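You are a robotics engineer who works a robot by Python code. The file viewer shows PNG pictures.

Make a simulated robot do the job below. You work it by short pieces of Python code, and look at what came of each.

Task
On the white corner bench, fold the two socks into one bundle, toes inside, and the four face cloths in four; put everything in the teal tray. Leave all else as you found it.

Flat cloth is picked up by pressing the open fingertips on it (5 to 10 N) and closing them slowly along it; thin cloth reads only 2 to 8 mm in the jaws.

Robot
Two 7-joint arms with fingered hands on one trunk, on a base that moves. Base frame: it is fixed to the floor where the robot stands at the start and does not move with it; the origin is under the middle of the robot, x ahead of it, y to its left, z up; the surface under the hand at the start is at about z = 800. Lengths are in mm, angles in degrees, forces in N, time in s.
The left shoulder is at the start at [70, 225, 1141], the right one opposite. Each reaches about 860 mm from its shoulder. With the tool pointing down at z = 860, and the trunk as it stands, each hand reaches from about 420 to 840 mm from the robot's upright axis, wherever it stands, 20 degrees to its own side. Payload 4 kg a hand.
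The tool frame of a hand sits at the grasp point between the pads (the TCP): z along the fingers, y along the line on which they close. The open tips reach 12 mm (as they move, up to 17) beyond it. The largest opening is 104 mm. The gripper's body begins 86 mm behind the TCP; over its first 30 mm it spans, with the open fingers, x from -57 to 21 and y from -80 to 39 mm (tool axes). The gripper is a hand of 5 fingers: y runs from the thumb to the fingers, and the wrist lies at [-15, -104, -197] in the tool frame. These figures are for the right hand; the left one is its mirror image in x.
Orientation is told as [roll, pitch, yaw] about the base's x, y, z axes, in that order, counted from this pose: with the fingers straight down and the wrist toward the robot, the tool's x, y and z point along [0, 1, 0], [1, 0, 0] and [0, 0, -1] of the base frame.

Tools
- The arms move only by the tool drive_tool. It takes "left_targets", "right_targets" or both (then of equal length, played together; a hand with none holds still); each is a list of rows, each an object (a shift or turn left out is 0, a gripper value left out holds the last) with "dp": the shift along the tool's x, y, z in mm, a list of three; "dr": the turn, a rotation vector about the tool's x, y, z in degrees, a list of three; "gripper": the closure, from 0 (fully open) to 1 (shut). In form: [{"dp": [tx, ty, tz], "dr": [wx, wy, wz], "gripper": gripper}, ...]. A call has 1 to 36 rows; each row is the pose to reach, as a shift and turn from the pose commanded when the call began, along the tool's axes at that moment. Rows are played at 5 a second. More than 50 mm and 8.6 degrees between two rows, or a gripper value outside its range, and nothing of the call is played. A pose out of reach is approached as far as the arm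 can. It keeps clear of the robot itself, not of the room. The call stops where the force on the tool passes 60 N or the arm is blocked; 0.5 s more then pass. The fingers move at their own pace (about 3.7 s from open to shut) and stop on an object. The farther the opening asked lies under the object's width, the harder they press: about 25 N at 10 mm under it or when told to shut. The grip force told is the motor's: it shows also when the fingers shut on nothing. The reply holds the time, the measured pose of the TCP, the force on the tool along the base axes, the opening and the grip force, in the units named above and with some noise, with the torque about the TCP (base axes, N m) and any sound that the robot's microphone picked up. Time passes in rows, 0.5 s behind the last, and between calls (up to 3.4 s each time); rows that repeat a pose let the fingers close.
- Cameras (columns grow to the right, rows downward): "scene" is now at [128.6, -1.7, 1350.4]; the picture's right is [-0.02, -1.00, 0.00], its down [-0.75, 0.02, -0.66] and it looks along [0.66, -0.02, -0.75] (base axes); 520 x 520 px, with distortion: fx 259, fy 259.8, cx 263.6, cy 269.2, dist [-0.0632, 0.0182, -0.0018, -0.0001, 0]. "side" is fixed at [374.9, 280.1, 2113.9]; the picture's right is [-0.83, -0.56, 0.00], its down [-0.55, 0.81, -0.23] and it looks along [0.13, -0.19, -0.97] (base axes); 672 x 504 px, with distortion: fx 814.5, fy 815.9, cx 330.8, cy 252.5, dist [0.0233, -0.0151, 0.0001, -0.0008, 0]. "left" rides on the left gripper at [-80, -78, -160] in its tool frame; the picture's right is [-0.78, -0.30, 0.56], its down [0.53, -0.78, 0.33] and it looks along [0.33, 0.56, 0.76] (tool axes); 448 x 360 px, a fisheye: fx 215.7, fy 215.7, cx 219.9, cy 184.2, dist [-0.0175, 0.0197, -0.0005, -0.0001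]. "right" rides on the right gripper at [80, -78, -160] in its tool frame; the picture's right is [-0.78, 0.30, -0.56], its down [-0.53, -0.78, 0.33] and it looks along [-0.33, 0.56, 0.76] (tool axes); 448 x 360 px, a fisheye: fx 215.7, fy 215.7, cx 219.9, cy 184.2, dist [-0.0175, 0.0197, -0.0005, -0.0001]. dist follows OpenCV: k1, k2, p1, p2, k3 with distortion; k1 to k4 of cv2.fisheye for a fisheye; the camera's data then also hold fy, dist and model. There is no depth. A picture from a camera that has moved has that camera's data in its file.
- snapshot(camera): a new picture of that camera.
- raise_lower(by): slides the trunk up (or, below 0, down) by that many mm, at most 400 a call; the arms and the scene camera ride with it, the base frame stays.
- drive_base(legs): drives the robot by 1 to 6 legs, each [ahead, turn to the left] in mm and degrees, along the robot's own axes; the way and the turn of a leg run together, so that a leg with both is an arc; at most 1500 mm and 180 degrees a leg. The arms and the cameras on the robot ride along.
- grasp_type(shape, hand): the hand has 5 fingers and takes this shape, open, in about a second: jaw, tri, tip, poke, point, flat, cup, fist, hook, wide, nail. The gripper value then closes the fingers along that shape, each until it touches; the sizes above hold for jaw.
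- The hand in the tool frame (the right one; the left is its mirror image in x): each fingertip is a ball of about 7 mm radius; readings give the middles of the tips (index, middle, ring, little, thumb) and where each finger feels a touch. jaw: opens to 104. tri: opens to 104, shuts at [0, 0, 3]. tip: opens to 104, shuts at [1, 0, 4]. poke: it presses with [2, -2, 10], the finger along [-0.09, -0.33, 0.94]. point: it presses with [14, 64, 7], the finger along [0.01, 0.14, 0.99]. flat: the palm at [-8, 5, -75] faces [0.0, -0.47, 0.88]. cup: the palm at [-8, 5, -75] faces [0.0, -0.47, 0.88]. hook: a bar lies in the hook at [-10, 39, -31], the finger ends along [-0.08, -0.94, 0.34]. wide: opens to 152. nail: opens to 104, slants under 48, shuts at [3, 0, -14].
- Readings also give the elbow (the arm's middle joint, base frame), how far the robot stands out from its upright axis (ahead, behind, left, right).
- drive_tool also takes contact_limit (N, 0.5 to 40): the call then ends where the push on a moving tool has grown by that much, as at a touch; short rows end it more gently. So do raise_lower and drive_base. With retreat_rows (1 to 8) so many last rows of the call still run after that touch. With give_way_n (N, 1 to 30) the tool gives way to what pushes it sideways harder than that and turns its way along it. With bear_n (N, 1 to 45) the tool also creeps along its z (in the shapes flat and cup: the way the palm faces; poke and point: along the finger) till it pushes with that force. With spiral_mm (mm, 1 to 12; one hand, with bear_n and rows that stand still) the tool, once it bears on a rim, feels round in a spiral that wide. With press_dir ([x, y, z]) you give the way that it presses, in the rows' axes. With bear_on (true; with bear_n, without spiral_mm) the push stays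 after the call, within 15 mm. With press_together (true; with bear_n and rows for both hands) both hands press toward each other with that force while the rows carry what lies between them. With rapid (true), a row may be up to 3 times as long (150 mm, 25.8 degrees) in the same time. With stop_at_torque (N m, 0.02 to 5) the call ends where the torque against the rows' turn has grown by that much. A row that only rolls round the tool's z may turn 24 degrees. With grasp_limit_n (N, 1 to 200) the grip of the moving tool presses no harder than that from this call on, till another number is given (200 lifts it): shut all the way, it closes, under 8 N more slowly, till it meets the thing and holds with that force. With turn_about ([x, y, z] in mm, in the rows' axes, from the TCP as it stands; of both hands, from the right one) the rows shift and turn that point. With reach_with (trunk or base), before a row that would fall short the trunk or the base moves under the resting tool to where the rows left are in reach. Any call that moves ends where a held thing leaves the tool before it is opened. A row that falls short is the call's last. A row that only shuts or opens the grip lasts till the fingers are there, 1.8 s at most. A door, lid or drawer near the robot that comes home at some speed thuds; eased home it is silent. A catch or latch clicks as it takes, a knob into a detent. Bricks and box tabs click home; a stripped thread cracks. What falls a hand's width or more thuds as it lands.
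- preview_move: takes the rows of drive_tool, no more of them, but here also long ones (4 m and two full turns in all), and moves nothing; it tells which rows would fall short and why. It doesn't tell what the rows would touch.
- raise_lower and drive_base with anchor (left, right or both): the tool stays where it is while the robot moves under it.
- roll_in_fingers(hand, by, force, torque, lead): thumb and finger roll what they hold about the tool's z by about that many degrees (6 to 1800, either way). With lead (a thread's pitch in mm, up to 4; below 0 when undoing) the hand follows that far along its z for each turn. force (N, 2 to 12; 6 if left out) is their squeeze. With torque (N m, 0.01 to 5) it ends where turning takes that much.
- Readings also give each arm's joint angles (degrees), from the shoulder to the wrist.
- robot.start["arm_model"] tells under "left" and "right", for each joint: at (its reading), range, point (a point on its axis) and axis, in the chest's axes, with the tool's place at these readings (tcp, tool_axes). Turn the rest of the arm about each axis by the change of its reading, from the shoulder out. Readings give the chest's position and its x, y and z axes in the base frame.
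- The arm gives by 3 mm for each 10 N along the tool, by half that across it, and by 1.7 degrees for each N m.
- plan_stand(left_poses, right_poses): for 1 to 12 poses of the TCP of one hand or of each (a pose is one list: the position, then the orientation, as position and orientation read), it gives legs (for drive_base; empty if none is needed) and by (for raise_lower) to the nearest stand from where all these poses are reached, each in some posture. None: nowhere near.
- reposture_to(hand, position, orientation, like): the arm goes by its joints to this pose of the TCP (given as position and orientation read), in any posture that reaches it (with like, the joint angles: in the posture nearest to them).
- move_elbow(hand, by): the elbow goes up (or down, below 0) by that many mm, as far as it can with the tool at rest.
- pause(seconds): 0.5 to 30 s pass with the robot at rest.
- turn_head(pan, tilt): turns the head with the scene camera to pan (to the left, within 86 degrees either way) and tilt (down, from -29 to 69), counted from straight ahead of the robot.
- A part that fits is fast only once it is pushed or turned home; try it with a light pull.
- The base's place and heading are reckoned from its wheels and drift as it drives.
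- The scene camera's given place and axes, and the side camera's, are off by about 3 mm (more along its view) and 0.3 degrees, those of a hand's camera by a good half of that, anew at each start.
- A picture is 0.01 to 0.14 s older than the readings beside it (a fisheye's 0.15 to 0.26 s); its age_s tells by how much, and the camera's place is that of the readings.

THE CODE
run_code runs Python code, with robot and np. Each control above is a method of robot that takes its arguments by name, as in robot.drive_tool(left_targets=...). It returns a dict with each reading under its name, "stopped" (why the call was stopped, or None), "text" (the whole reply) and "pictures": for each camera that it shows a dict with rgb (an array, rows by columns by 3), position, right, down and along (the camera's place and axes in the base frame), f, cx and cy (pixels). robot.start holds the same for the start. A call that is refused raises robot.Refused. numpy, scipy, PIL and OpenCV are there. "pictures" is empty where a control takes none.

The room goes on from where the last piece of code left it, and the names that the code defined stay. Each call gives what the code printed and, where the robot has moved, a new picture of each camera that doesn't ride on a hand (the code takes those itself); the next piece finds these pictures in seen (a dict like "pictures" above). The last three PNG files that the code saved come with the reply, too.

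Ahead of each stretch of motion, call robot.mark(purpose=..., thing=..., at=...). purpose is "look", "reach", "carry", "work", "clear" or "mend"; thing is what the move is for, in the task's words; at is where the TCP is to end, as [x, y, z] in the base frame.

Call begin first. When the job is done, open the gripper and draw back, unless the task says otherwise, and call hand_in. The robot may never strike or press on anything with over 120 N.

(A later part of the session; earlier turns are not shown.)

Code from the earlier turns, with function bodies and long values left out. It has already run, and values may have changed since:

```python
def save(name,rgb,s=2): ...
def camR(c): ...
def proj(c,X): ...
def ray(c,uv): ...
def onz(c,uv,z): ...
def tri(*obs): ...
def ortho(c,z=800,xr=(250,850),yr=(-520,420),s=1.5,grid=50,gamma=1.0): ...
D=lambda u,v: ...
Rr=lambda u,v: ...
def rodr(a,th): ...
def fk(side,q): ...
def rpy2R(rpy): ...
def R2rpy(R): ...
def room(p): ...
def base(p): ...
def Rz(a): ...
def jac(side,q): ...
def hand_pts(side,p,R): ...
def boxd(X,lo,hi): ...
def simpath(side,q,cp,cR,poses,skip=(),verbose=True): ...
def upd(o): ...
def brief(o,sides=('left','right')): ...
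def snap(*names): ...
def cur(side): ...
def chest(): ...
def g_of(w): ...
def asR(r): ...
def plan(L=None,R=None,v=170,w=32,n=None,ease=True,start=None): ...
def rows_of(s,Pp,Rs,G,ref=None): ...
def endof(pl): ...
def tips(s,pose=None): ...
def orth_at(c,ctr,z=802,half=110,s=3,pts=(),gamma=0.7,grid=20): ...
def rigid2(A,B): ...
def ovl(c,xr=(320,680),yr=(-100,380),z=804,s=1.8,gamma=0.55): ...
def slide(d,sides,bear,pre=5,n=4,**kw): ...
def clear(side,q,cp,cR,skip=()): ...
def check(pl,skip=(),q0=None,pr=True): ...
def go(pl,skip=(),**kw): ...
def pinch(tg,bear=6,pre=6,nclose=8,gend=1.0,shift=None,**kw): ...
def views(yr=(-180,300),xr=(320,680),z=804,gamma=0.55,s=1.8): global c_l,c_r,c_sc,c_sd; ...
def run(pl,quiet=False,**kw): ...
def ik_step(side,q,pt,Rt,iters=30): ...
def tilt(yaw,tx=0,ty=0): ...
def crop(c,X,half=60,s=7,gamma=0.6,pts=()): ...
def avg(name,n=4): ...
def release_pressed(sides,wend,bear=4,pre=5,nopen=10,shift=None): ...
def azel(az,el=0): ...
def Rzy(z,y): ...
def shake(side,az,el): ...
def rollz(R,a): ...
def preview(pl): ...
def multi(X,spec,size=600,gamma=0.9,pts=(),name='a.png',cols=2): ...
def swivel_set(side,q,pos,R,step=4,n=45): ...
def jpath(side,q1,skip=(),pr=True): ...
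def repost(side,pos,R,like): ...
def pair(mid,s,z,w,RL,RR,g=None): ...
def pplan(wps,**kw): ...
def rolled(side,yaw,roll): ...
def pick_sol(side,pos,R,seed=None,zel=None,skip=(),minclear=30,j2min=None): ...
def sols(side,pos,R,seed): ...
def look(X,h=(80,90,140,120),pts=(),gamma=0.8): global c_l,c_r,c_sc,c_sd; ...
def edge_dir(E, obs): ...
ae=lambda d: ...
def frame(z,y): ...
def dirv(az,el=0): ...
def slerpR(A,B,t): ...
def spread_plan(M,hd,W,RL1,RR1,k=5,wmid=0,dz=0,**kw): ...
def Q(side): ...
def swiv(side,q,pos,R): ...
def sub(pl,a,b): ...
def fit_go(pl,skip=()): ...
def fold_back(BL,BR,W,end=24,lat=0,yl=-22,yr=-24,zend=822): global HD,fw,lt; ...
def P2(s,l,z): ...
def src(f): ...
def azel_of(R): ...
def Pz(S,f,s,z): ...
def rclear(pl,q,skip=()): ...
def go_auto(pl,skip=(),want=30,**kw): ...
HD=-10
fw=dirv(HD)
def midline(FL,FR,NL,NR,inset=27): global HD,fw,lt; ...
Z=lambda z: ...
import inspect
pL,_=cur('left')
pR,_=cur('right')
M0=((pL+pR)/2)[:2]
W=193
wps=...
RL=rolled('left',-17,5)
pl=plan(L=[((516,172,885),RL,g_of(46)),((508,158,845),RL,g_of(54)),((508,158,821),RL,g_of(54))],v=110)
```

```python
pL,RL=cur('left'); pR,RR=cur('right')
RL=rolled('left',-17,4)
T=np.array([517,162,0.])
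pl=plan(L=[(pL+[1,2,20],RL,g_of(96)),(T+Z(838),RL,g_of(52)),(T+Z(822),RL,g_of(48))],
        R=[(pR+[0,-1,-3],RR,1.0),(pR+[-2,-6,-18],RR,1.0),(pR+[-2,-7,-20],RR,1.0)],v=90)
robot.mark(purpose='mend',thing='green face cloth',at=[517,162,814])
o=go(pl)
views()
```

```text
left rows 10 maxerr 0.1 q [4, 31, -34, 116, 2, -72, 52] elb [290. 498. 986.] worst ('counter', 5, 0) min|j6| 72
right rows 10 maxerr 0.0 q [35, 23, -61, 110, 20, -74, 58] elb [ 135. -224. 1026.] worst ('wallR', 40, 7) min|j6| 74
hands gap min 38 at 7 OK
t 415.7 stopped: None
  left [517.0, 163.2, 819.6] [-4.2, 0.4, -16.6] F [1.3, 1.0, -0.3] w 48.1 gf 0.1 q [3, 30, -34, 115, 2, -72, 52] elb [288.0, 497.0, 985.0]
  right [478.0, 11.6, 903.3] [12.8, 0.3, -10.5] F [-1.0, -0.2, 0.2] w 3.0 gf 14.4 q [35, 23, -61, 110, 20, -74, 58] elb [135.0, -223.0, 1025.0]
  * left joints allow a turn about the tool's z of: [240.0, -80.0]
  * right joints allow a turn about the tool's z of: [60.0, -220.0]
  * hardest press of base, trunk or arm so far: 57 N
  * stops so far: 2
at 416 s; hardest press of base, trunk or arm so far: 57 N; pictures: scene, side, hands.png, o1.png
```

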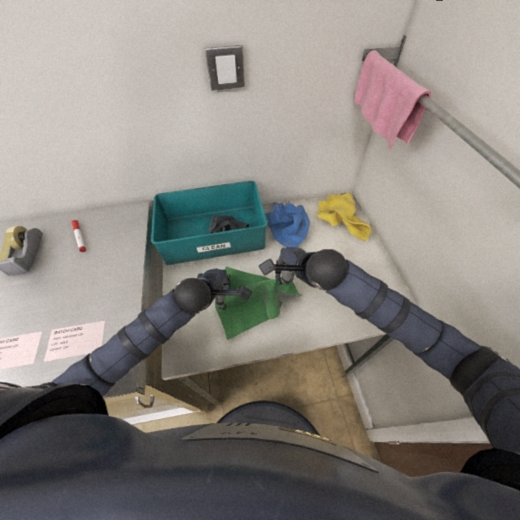

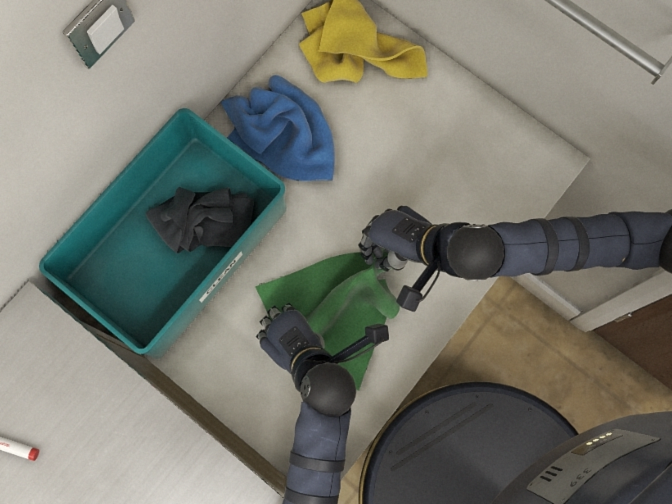

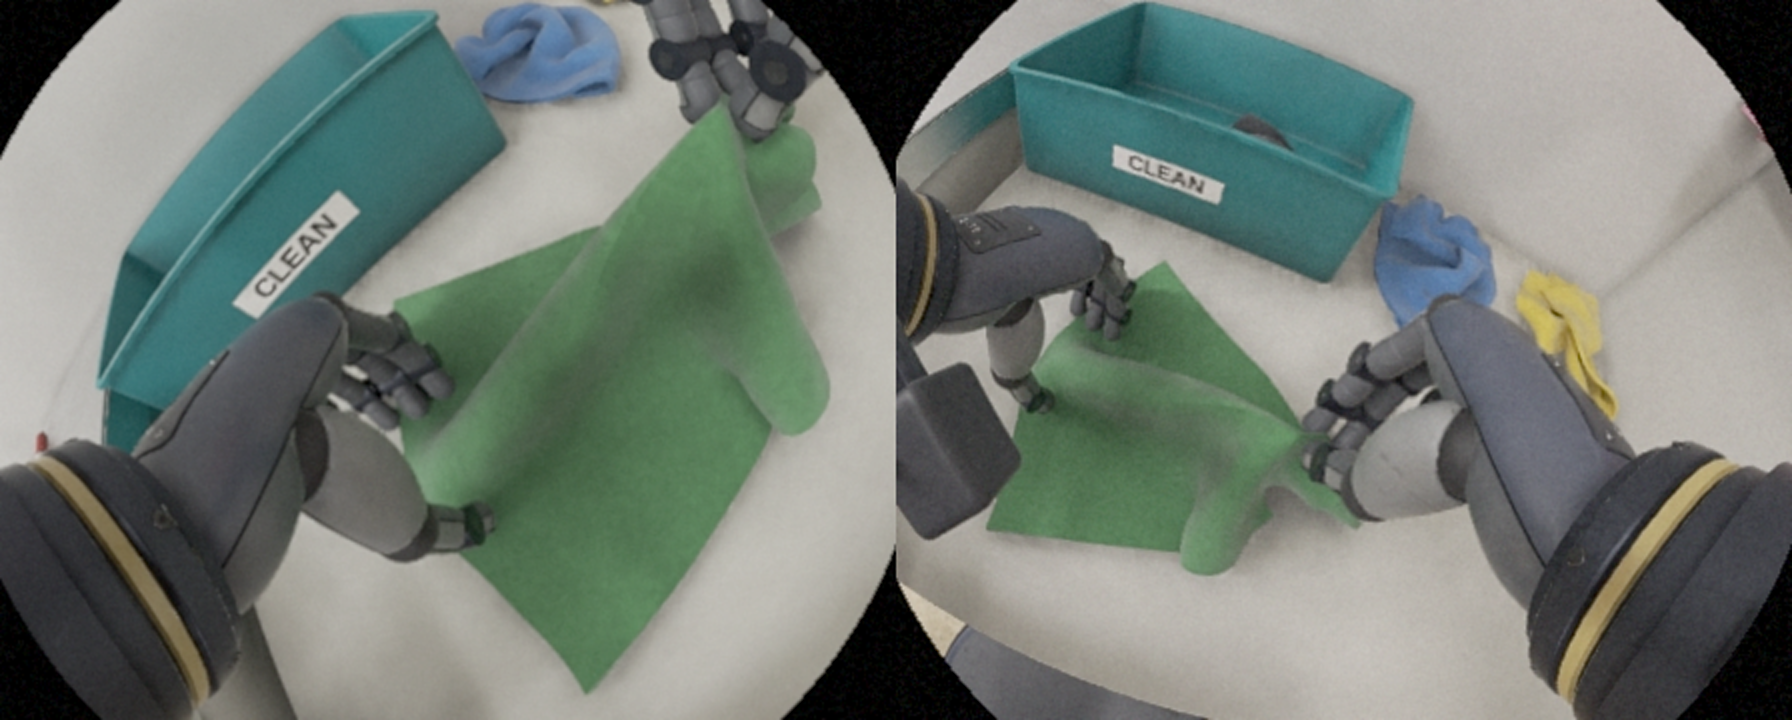

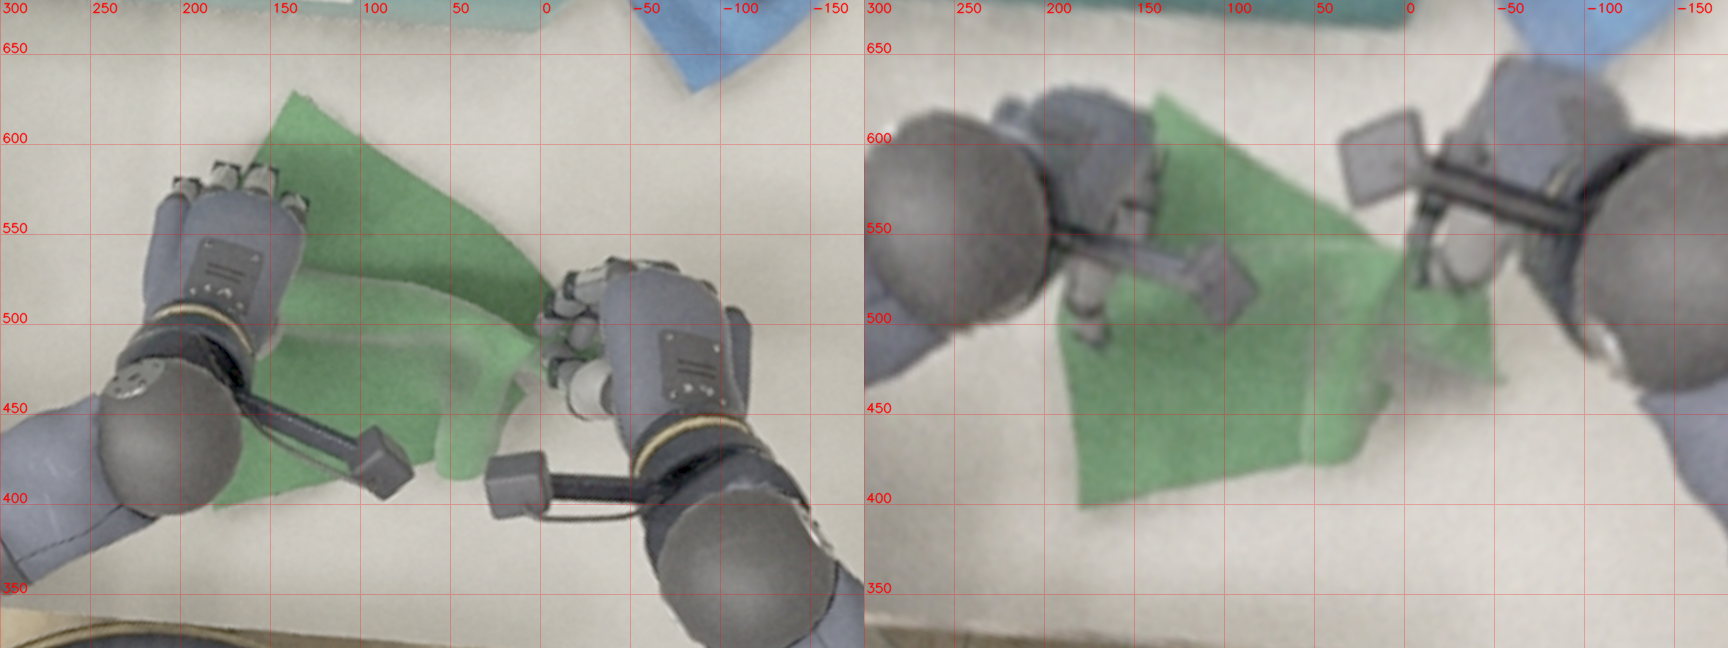

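```python
robot.mark(purpose='mend',thing='green face cloth',at=[513,164,813])
o=pinch({'left':[513.5,164,817]},bear=7,pre=5,nclose=9,grasp_limit_n=15)
views()
```

```text
t 420.2 stopped: None
  left [514.7, 162.0, 813.0] [-4.3, -0.2, -16.6] F [1.8, 1.9, 8.1] w 11.1 gf 15.2 q [2, 30, -34, 114, 0, -70, 52] elb [284.0, 497.0, 984.0]
  * left_mean force: [2.43, 1.77, 6.58]
  * right_mean force: [-1.02, -0.15, 0.13]
  * left joints allow a turn about the tool's z of: [240.0, -80.0]
  * hardest press of base, trunk or arm so far: 57 N
  * stops so far: 2
at 420 s; hardest press of base, trunk or arm so far: 57 N; pictures: scene, side, hands.png, o1.png
```

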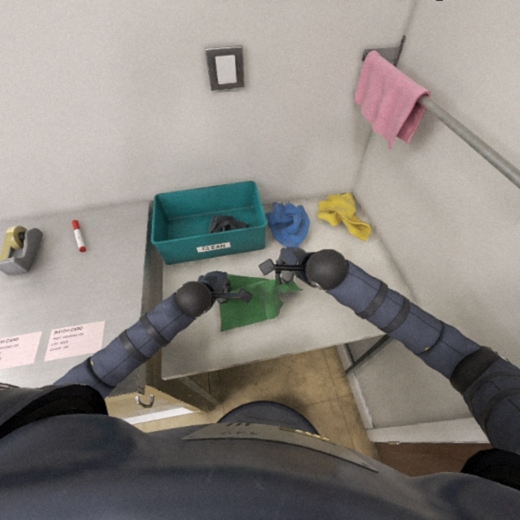

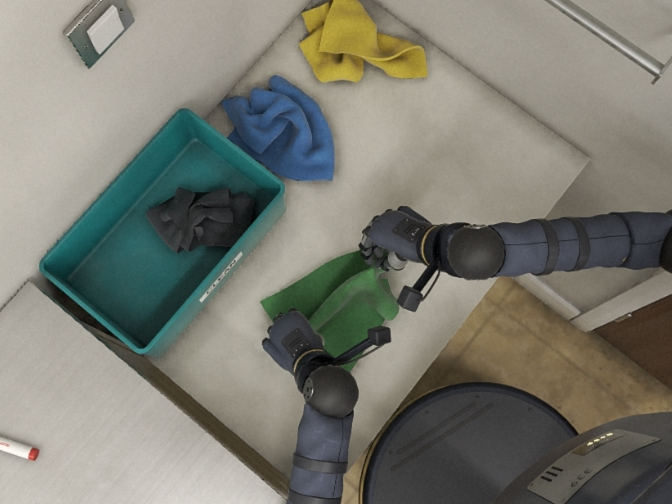

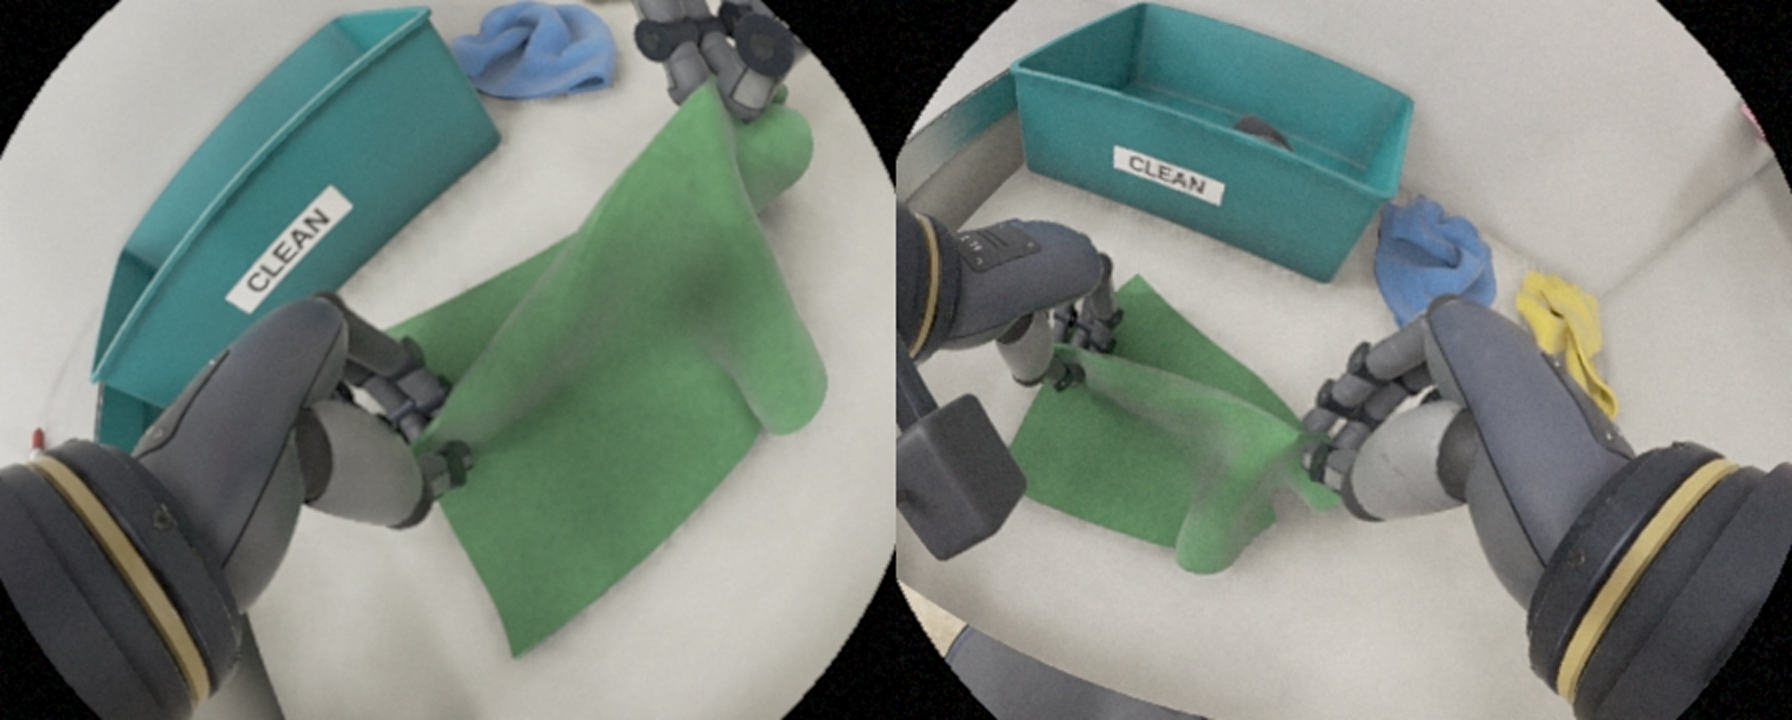

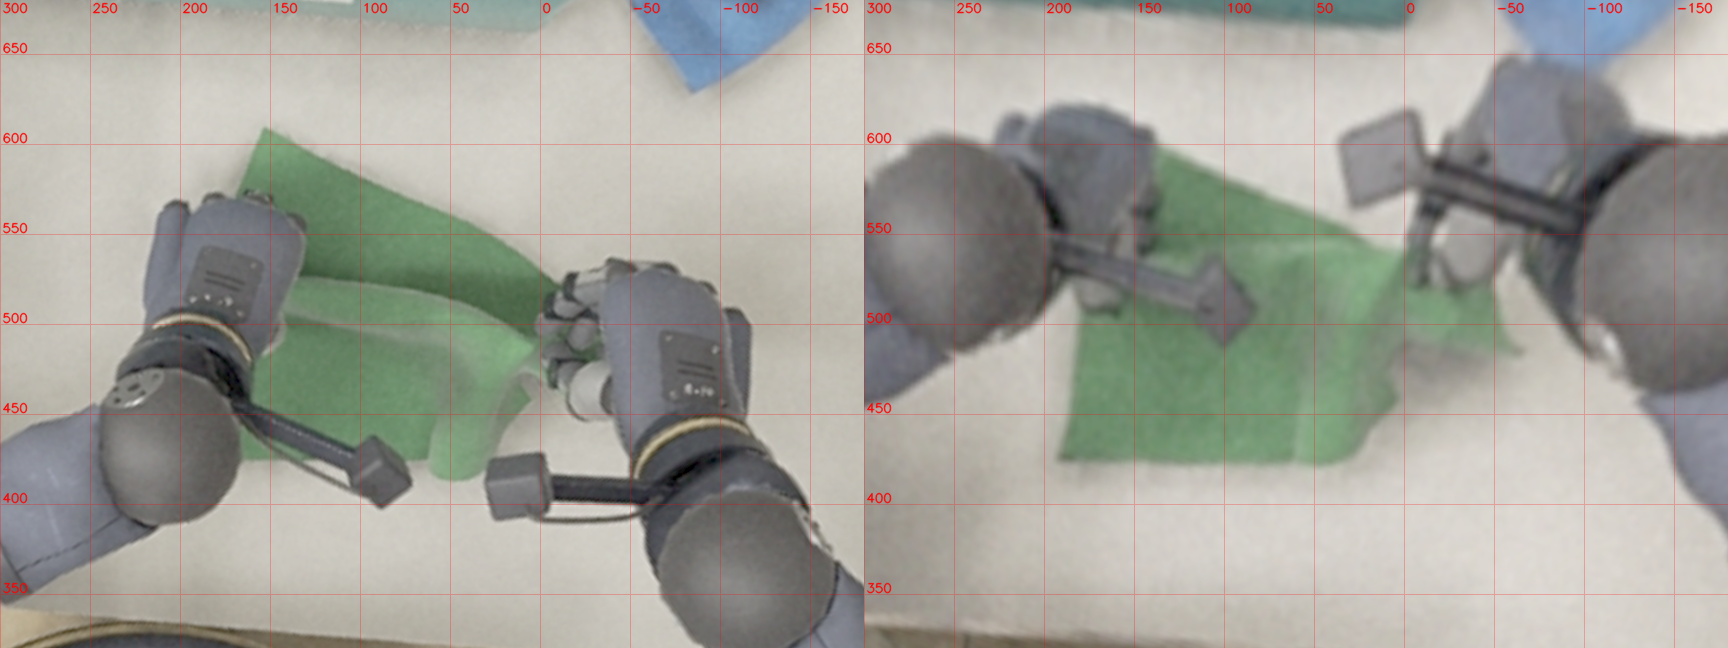

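```python
M0=np.array([490,103.])
def lowL(wp,dz): 
    (a,Ra,ga),b=wp; return (a-Z(dz),Ra,ga),b
wps=[(((518,178,865),rolled('left',-19,8),None),((480,8,912),rolled('right',-10.5,13),None)),
     lowL(pair(M0,22,932,184,rolled('left',HD-4,13),rolled('right',HD+4,13)),12),
     lowL(pair(M0,92,948,186,rolled('left',HD-3,15),rolled('right',HD+3,15)),9)]
pl=pplan(wps,v=100)
print(np.linalg.norm(pl['left'][0]-pl['right'][0],axis=1).round())
robot.mark(purpose='work',thing='green face cloth',at=wps[-1][0][0].round().tolist())
o=go_auto(pl)
look((575,85,890),h=(70,110,150,150))
```

```text
[179. 179. 180. 181. 182. 184. 185. 186. 186. 186. 186.]
left rows 11 maxerr 0.1 q [17, 38, -22, 116, 30, -75, 45] elb [ 358.  508. 1025.] worst ('counter', 7, 0) min|j6| 71
right rows 11 maxerr 0.2 q [45, 18, -56, 97, 29, -72, 52] elb [ 188. -216. 1054.] worst ('wallR', 38, 2) min|j6| 72
hands gap min 45 at 3 OK
t 422.8 stopped: None
  left [601.8, 170.0, 933.7] [-15.1, 0.7, -17.9] F [0.9, 0.4, -0.3] w 10.7 gf 14.8 q [16, 37, -22, 115, 30, -75, 44] elb [357.0, 506.0, 1022.0]
  right [556.7, -10.5, 947.3] [15.1, 0.1, -11.2] F [-1.0, 0.1, -1.7] w 3.0 gf 14.3 q [45, 18, -56, 97, 30, -72, 52] elb [188.0, -217.0, 1055.0]
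  * left joints allow a turn about the tool's z of: [210.0, -60.0]
  * right joints allow a turn about the tool's z of: [70.0, -140.0]
  * hardest press of base, trunk or arm so far: 57 N
  * stops so far: 2
at 424 s; hardest press of base, trunk or arm so far: 57 N; pictures: scene, side, a.png
```

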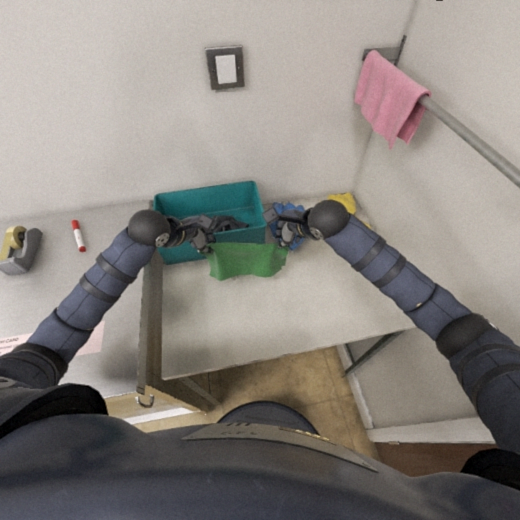

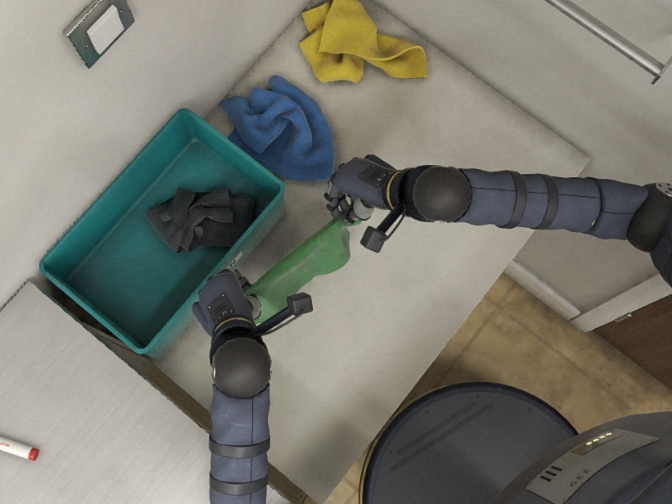

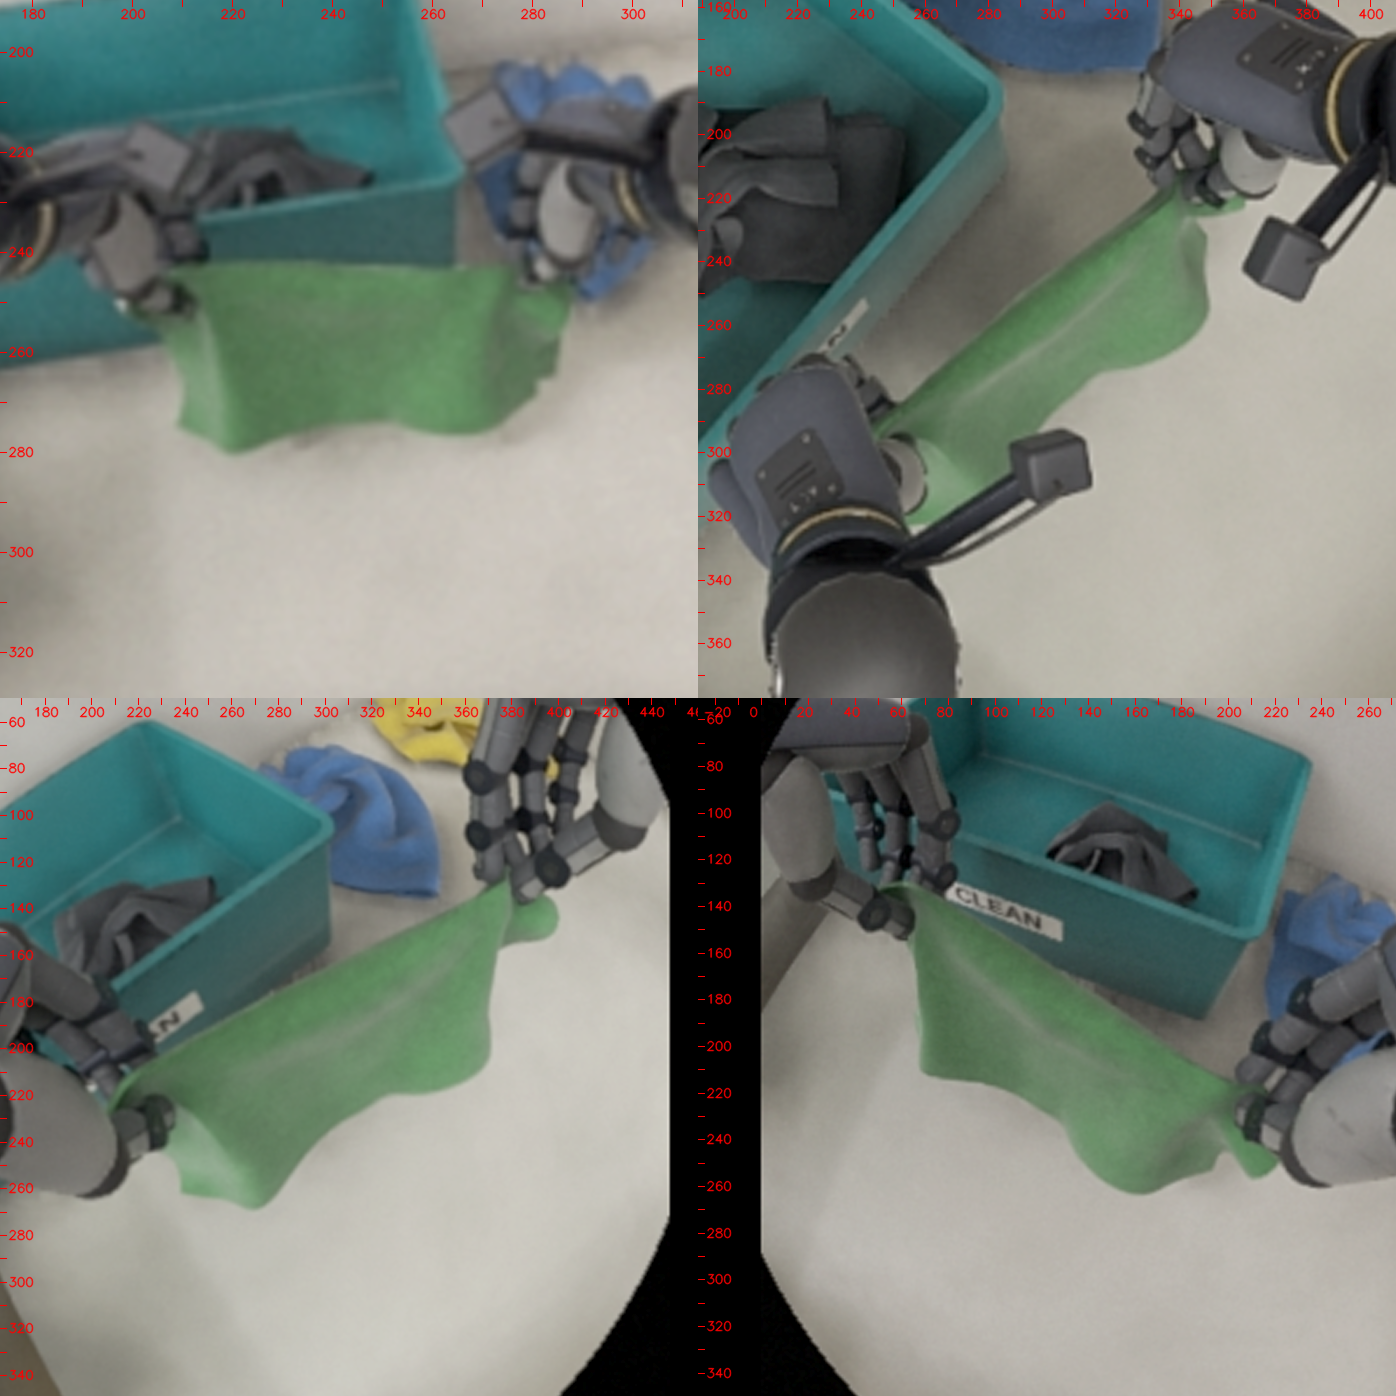

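```python
zt=919; s0=92
def lay_wp(s,z,roll,dzL,dsL,W=187):
    (a,Ra,ga),b=pair(M0,s0+s,z,W,rolled('left',HD-3,roll),rolled('right',HD+3,roll)); return (a-Z(dzL)+fw*dsL,Ra,ga),b
wps=[lay_wp(8,zt+10,14,12,0),lay_wp(-22,zt-6,13,11,2),lay_wp(-58,zt-28,11,9,5),lay_wp(-92,zt-58,9,6,8),lay_wp(-120,836,7,2,10),lay_wp(-140,827,6,0,10,W=188)]
pl=pplan(wps,v=100)
robot.mark(purpose='work',thing='green face cloth',at=wps[-1][0][0].round().tolist())
o=go_auto(pl)
views()
```

```text
left rows 12 maxerr 0.1 q [-8, 36, -29, 125, 2, -68, 53] elb [ 251.  547. 1003.] worst ('trayF', 18, 1) min|j6| 68
right rows 12 maxerr 0.2 q [26, 24, -68, 111, 4, -74, 63] elb [  92. -210.  999.] worst ('wallR', 48, 5) min|j6| 70
hands gap min 12 at 11 OK
t 426.7 stopped: None
  left [477.1, 203.0, 827.0] [-6.1, -0.2, -17.3] F [0.2, -2.3, -0.6] w 10.7 gf 15.6 q [-8, 37, -29, 125, 2, -68, 54] elb [252.0, 548.0, 1003.0]
  right [419.3, 24.6, 827.9] [6.0, 0.0, -11.3] F [0.8, -0.3, -0.8] w 2.6 gf 13.8 q [25, 24, -68, 111, 4, -74, 62] elb [90.0, -208.0, 997.0]
  * left joints allow a turn about the tool's z of: [280.0, -80.0]
  * right joints allow a turn about the tool's z of: [70.0, -240.0]
  * hardest press of base, trunk or arm so far: 57 N
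  * stops so far: 2
at 427 s; hardest press of base, trunk or arm so far: 57 N; pictures: scene, side, hands.png, o1.png
```

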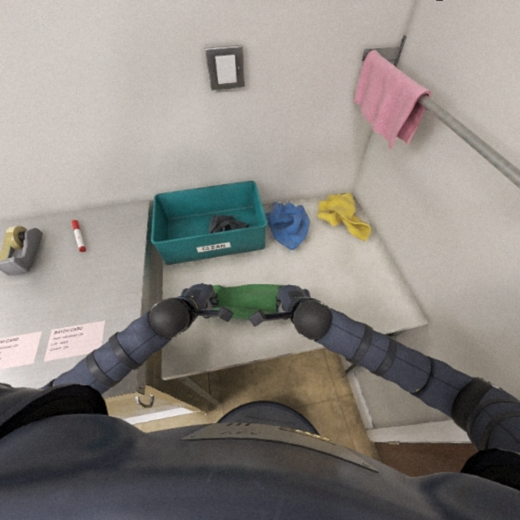

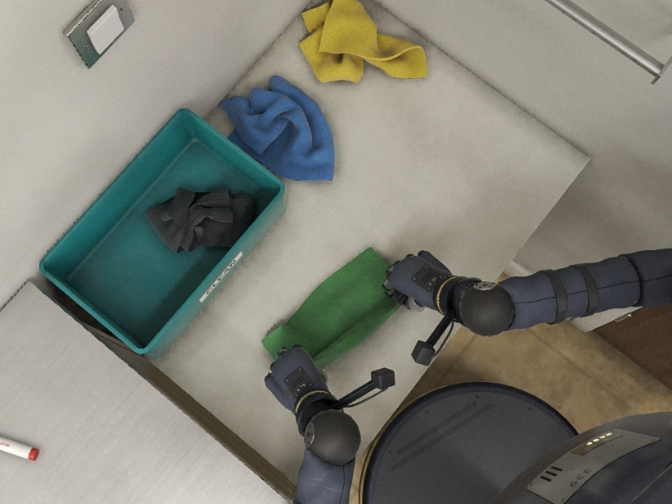

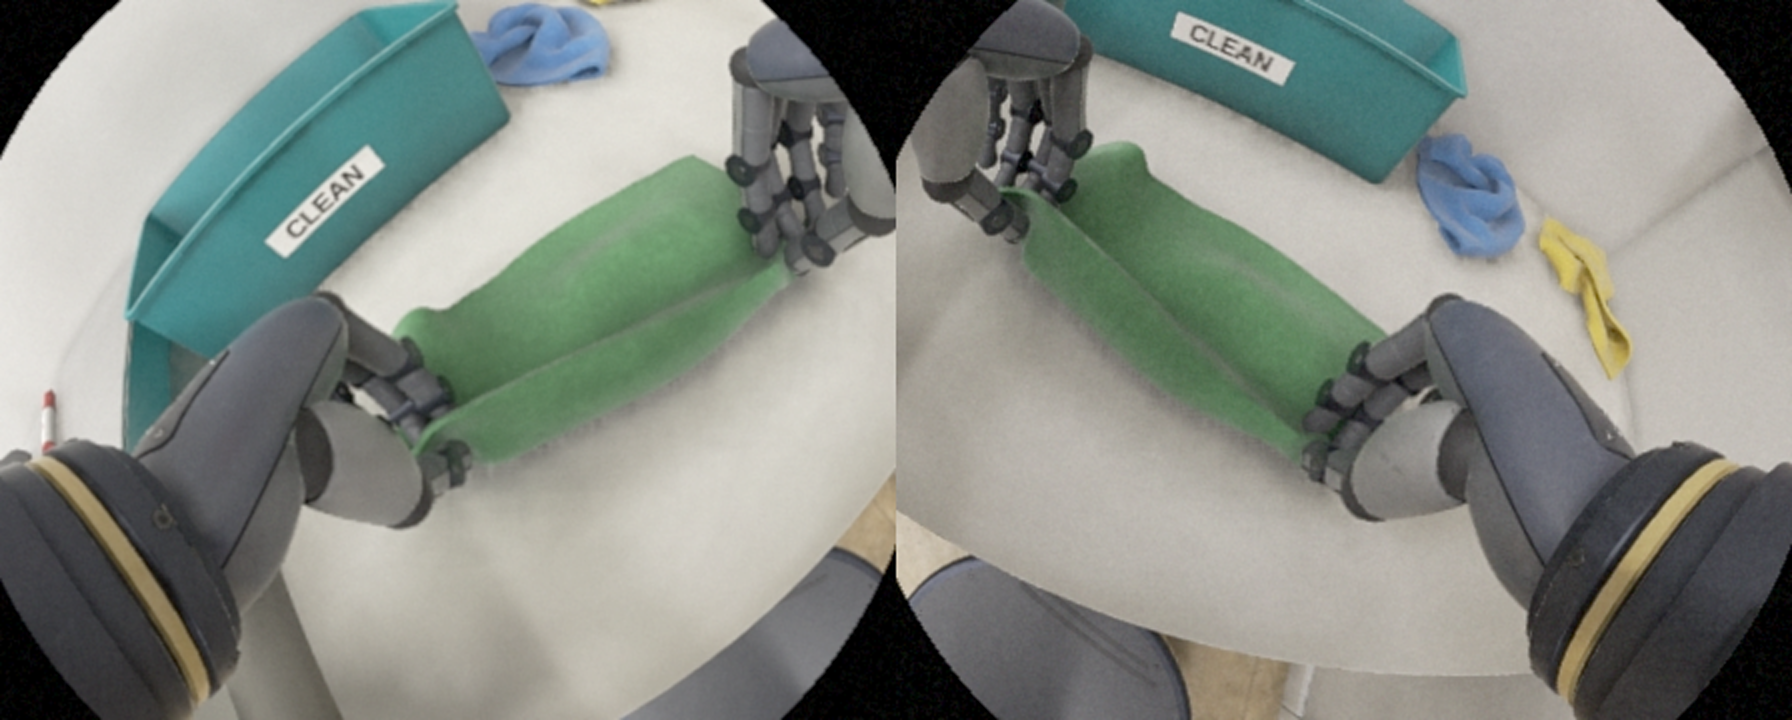

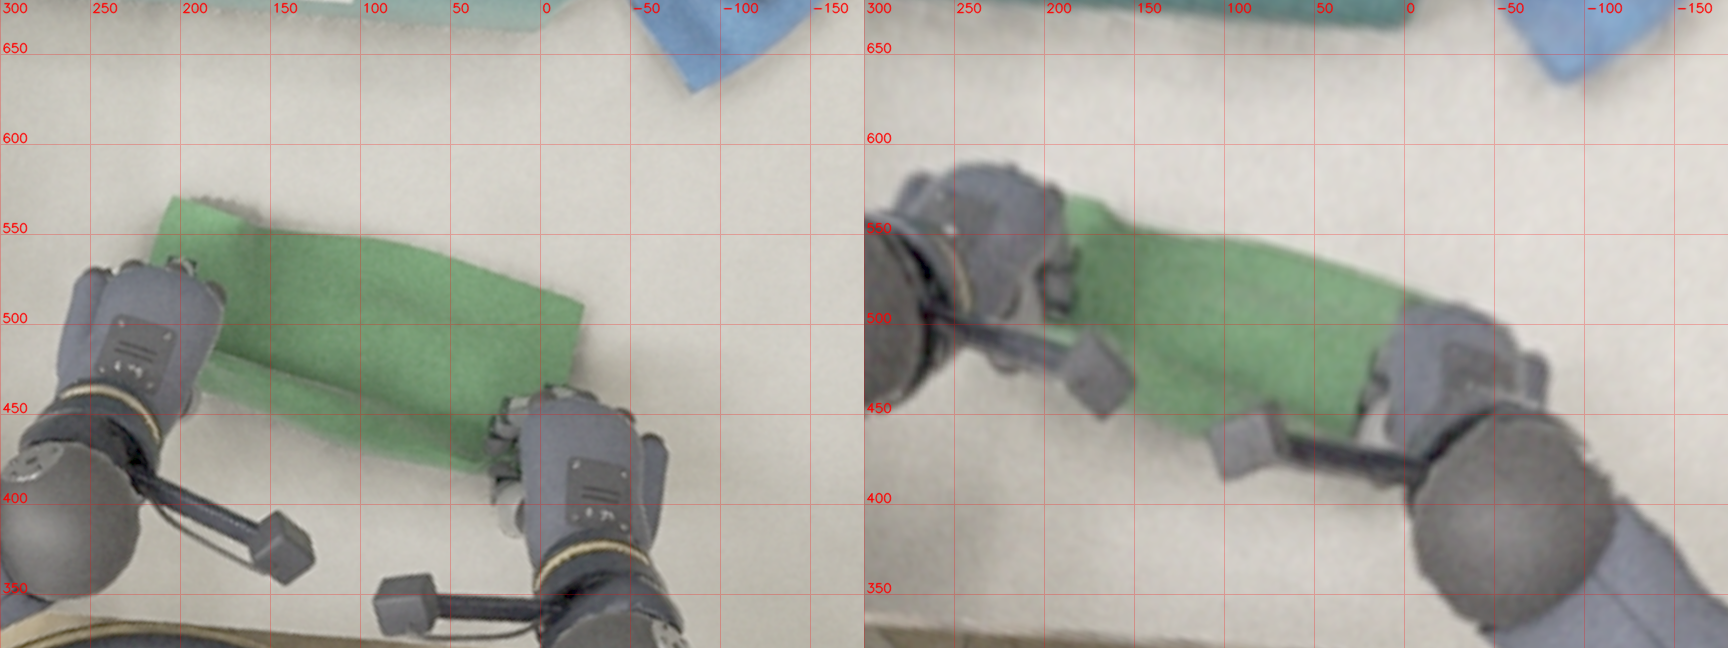

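```python
look((555,185,808),h=(30,45,45,45),gamma=0.7)
```

```text
at 427 s; hardest press of base, trunk or arm so far: 57 N; pictures: a.png
```

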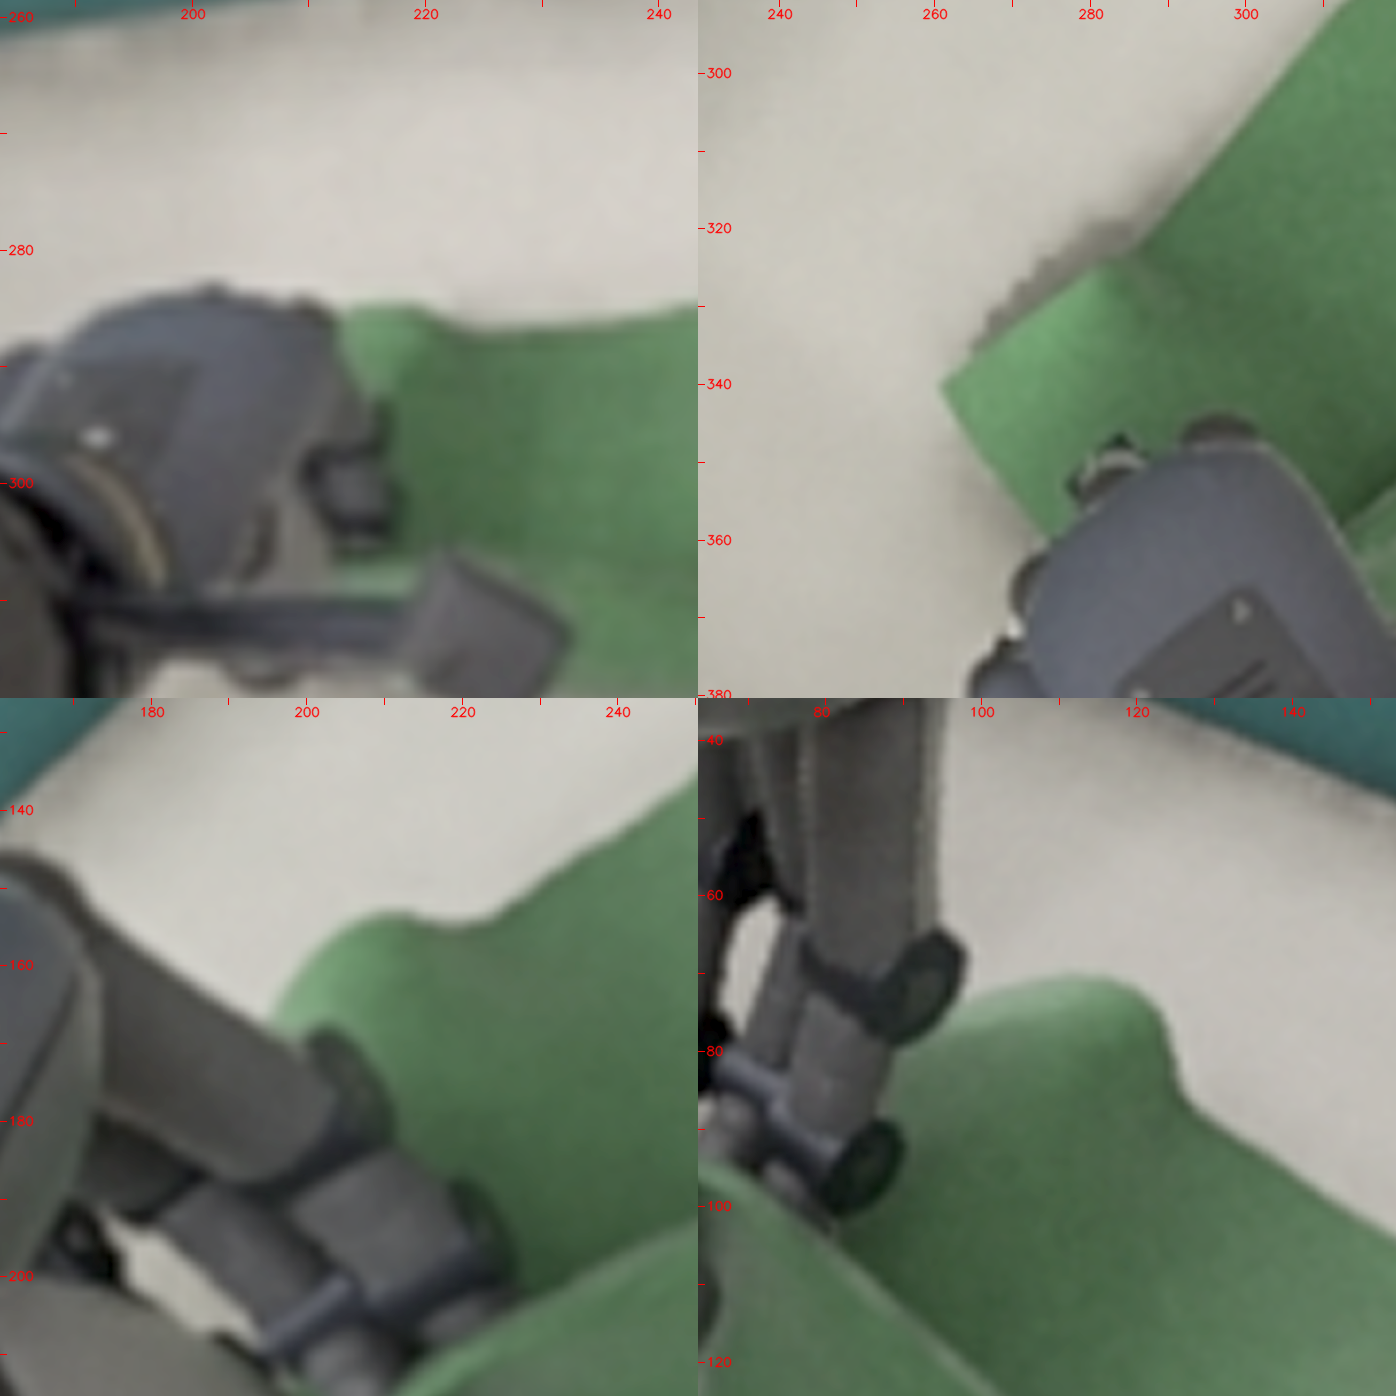

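```python
pL,RL=cur('left'); pR,RR=cur('right')
pl=plan(L=[(pL-fw*38+Z(4),RL,g_of(44))],R=[(pR-fw*24+Z(4),RR,g_of(38))],n=8,ease=False)
robot.mark(purpose='clear',thing='green face cloth',at=(pL-fw*38+Z(4)).round().tolist())
o=go(pl)
views()
```

```text
left rows 8 maxerr 0.0 q [-14, 38, -30, 130, -3, -69, 56] elb [ 228.  563. 1010.] worst ('counter', 34, 0) min|j6| 68
right rows 8 maxerr 0.0 q [23, 25, -69, 115, 1, -76, 64] elb [  76. -210.  995.] worst ('wallR', 49, 6) min|j6| 74
hands gap min 11 at 5 OK
t 428.7 stopped: None
  left [440.1, 213.1, 830.0] [-6.1, -0.2, -17.3] F [0.7, 1.7, 0.5] w 43.3 gf 0.0 q [-14, 37, -29, 130, -3, -69, 56] elb [226.0, 563.0, 1010.0]
  right [396.4, 30.2, 831.6] [6.0, 0.0, -11.4] F [0.5, -2.6, -1.3] w 37.4 gf 0.0 q [24, 26, -69, 115, 2, -76, 64] elb [78.0, -211.0, 996.0]
  * left joints allow a turn about the tool's z of: [300.0, -80.0]
  * right joints allow a turn about the tool's z of: [70.0, -250.0]
  * hardest press of base, trunk or arm so far: 57 N
  * stops so far: 2
at 429 s; hardest press of base, trunk or arm so far: 57 N; pictures: scene, side, hands.png, o1.png
```

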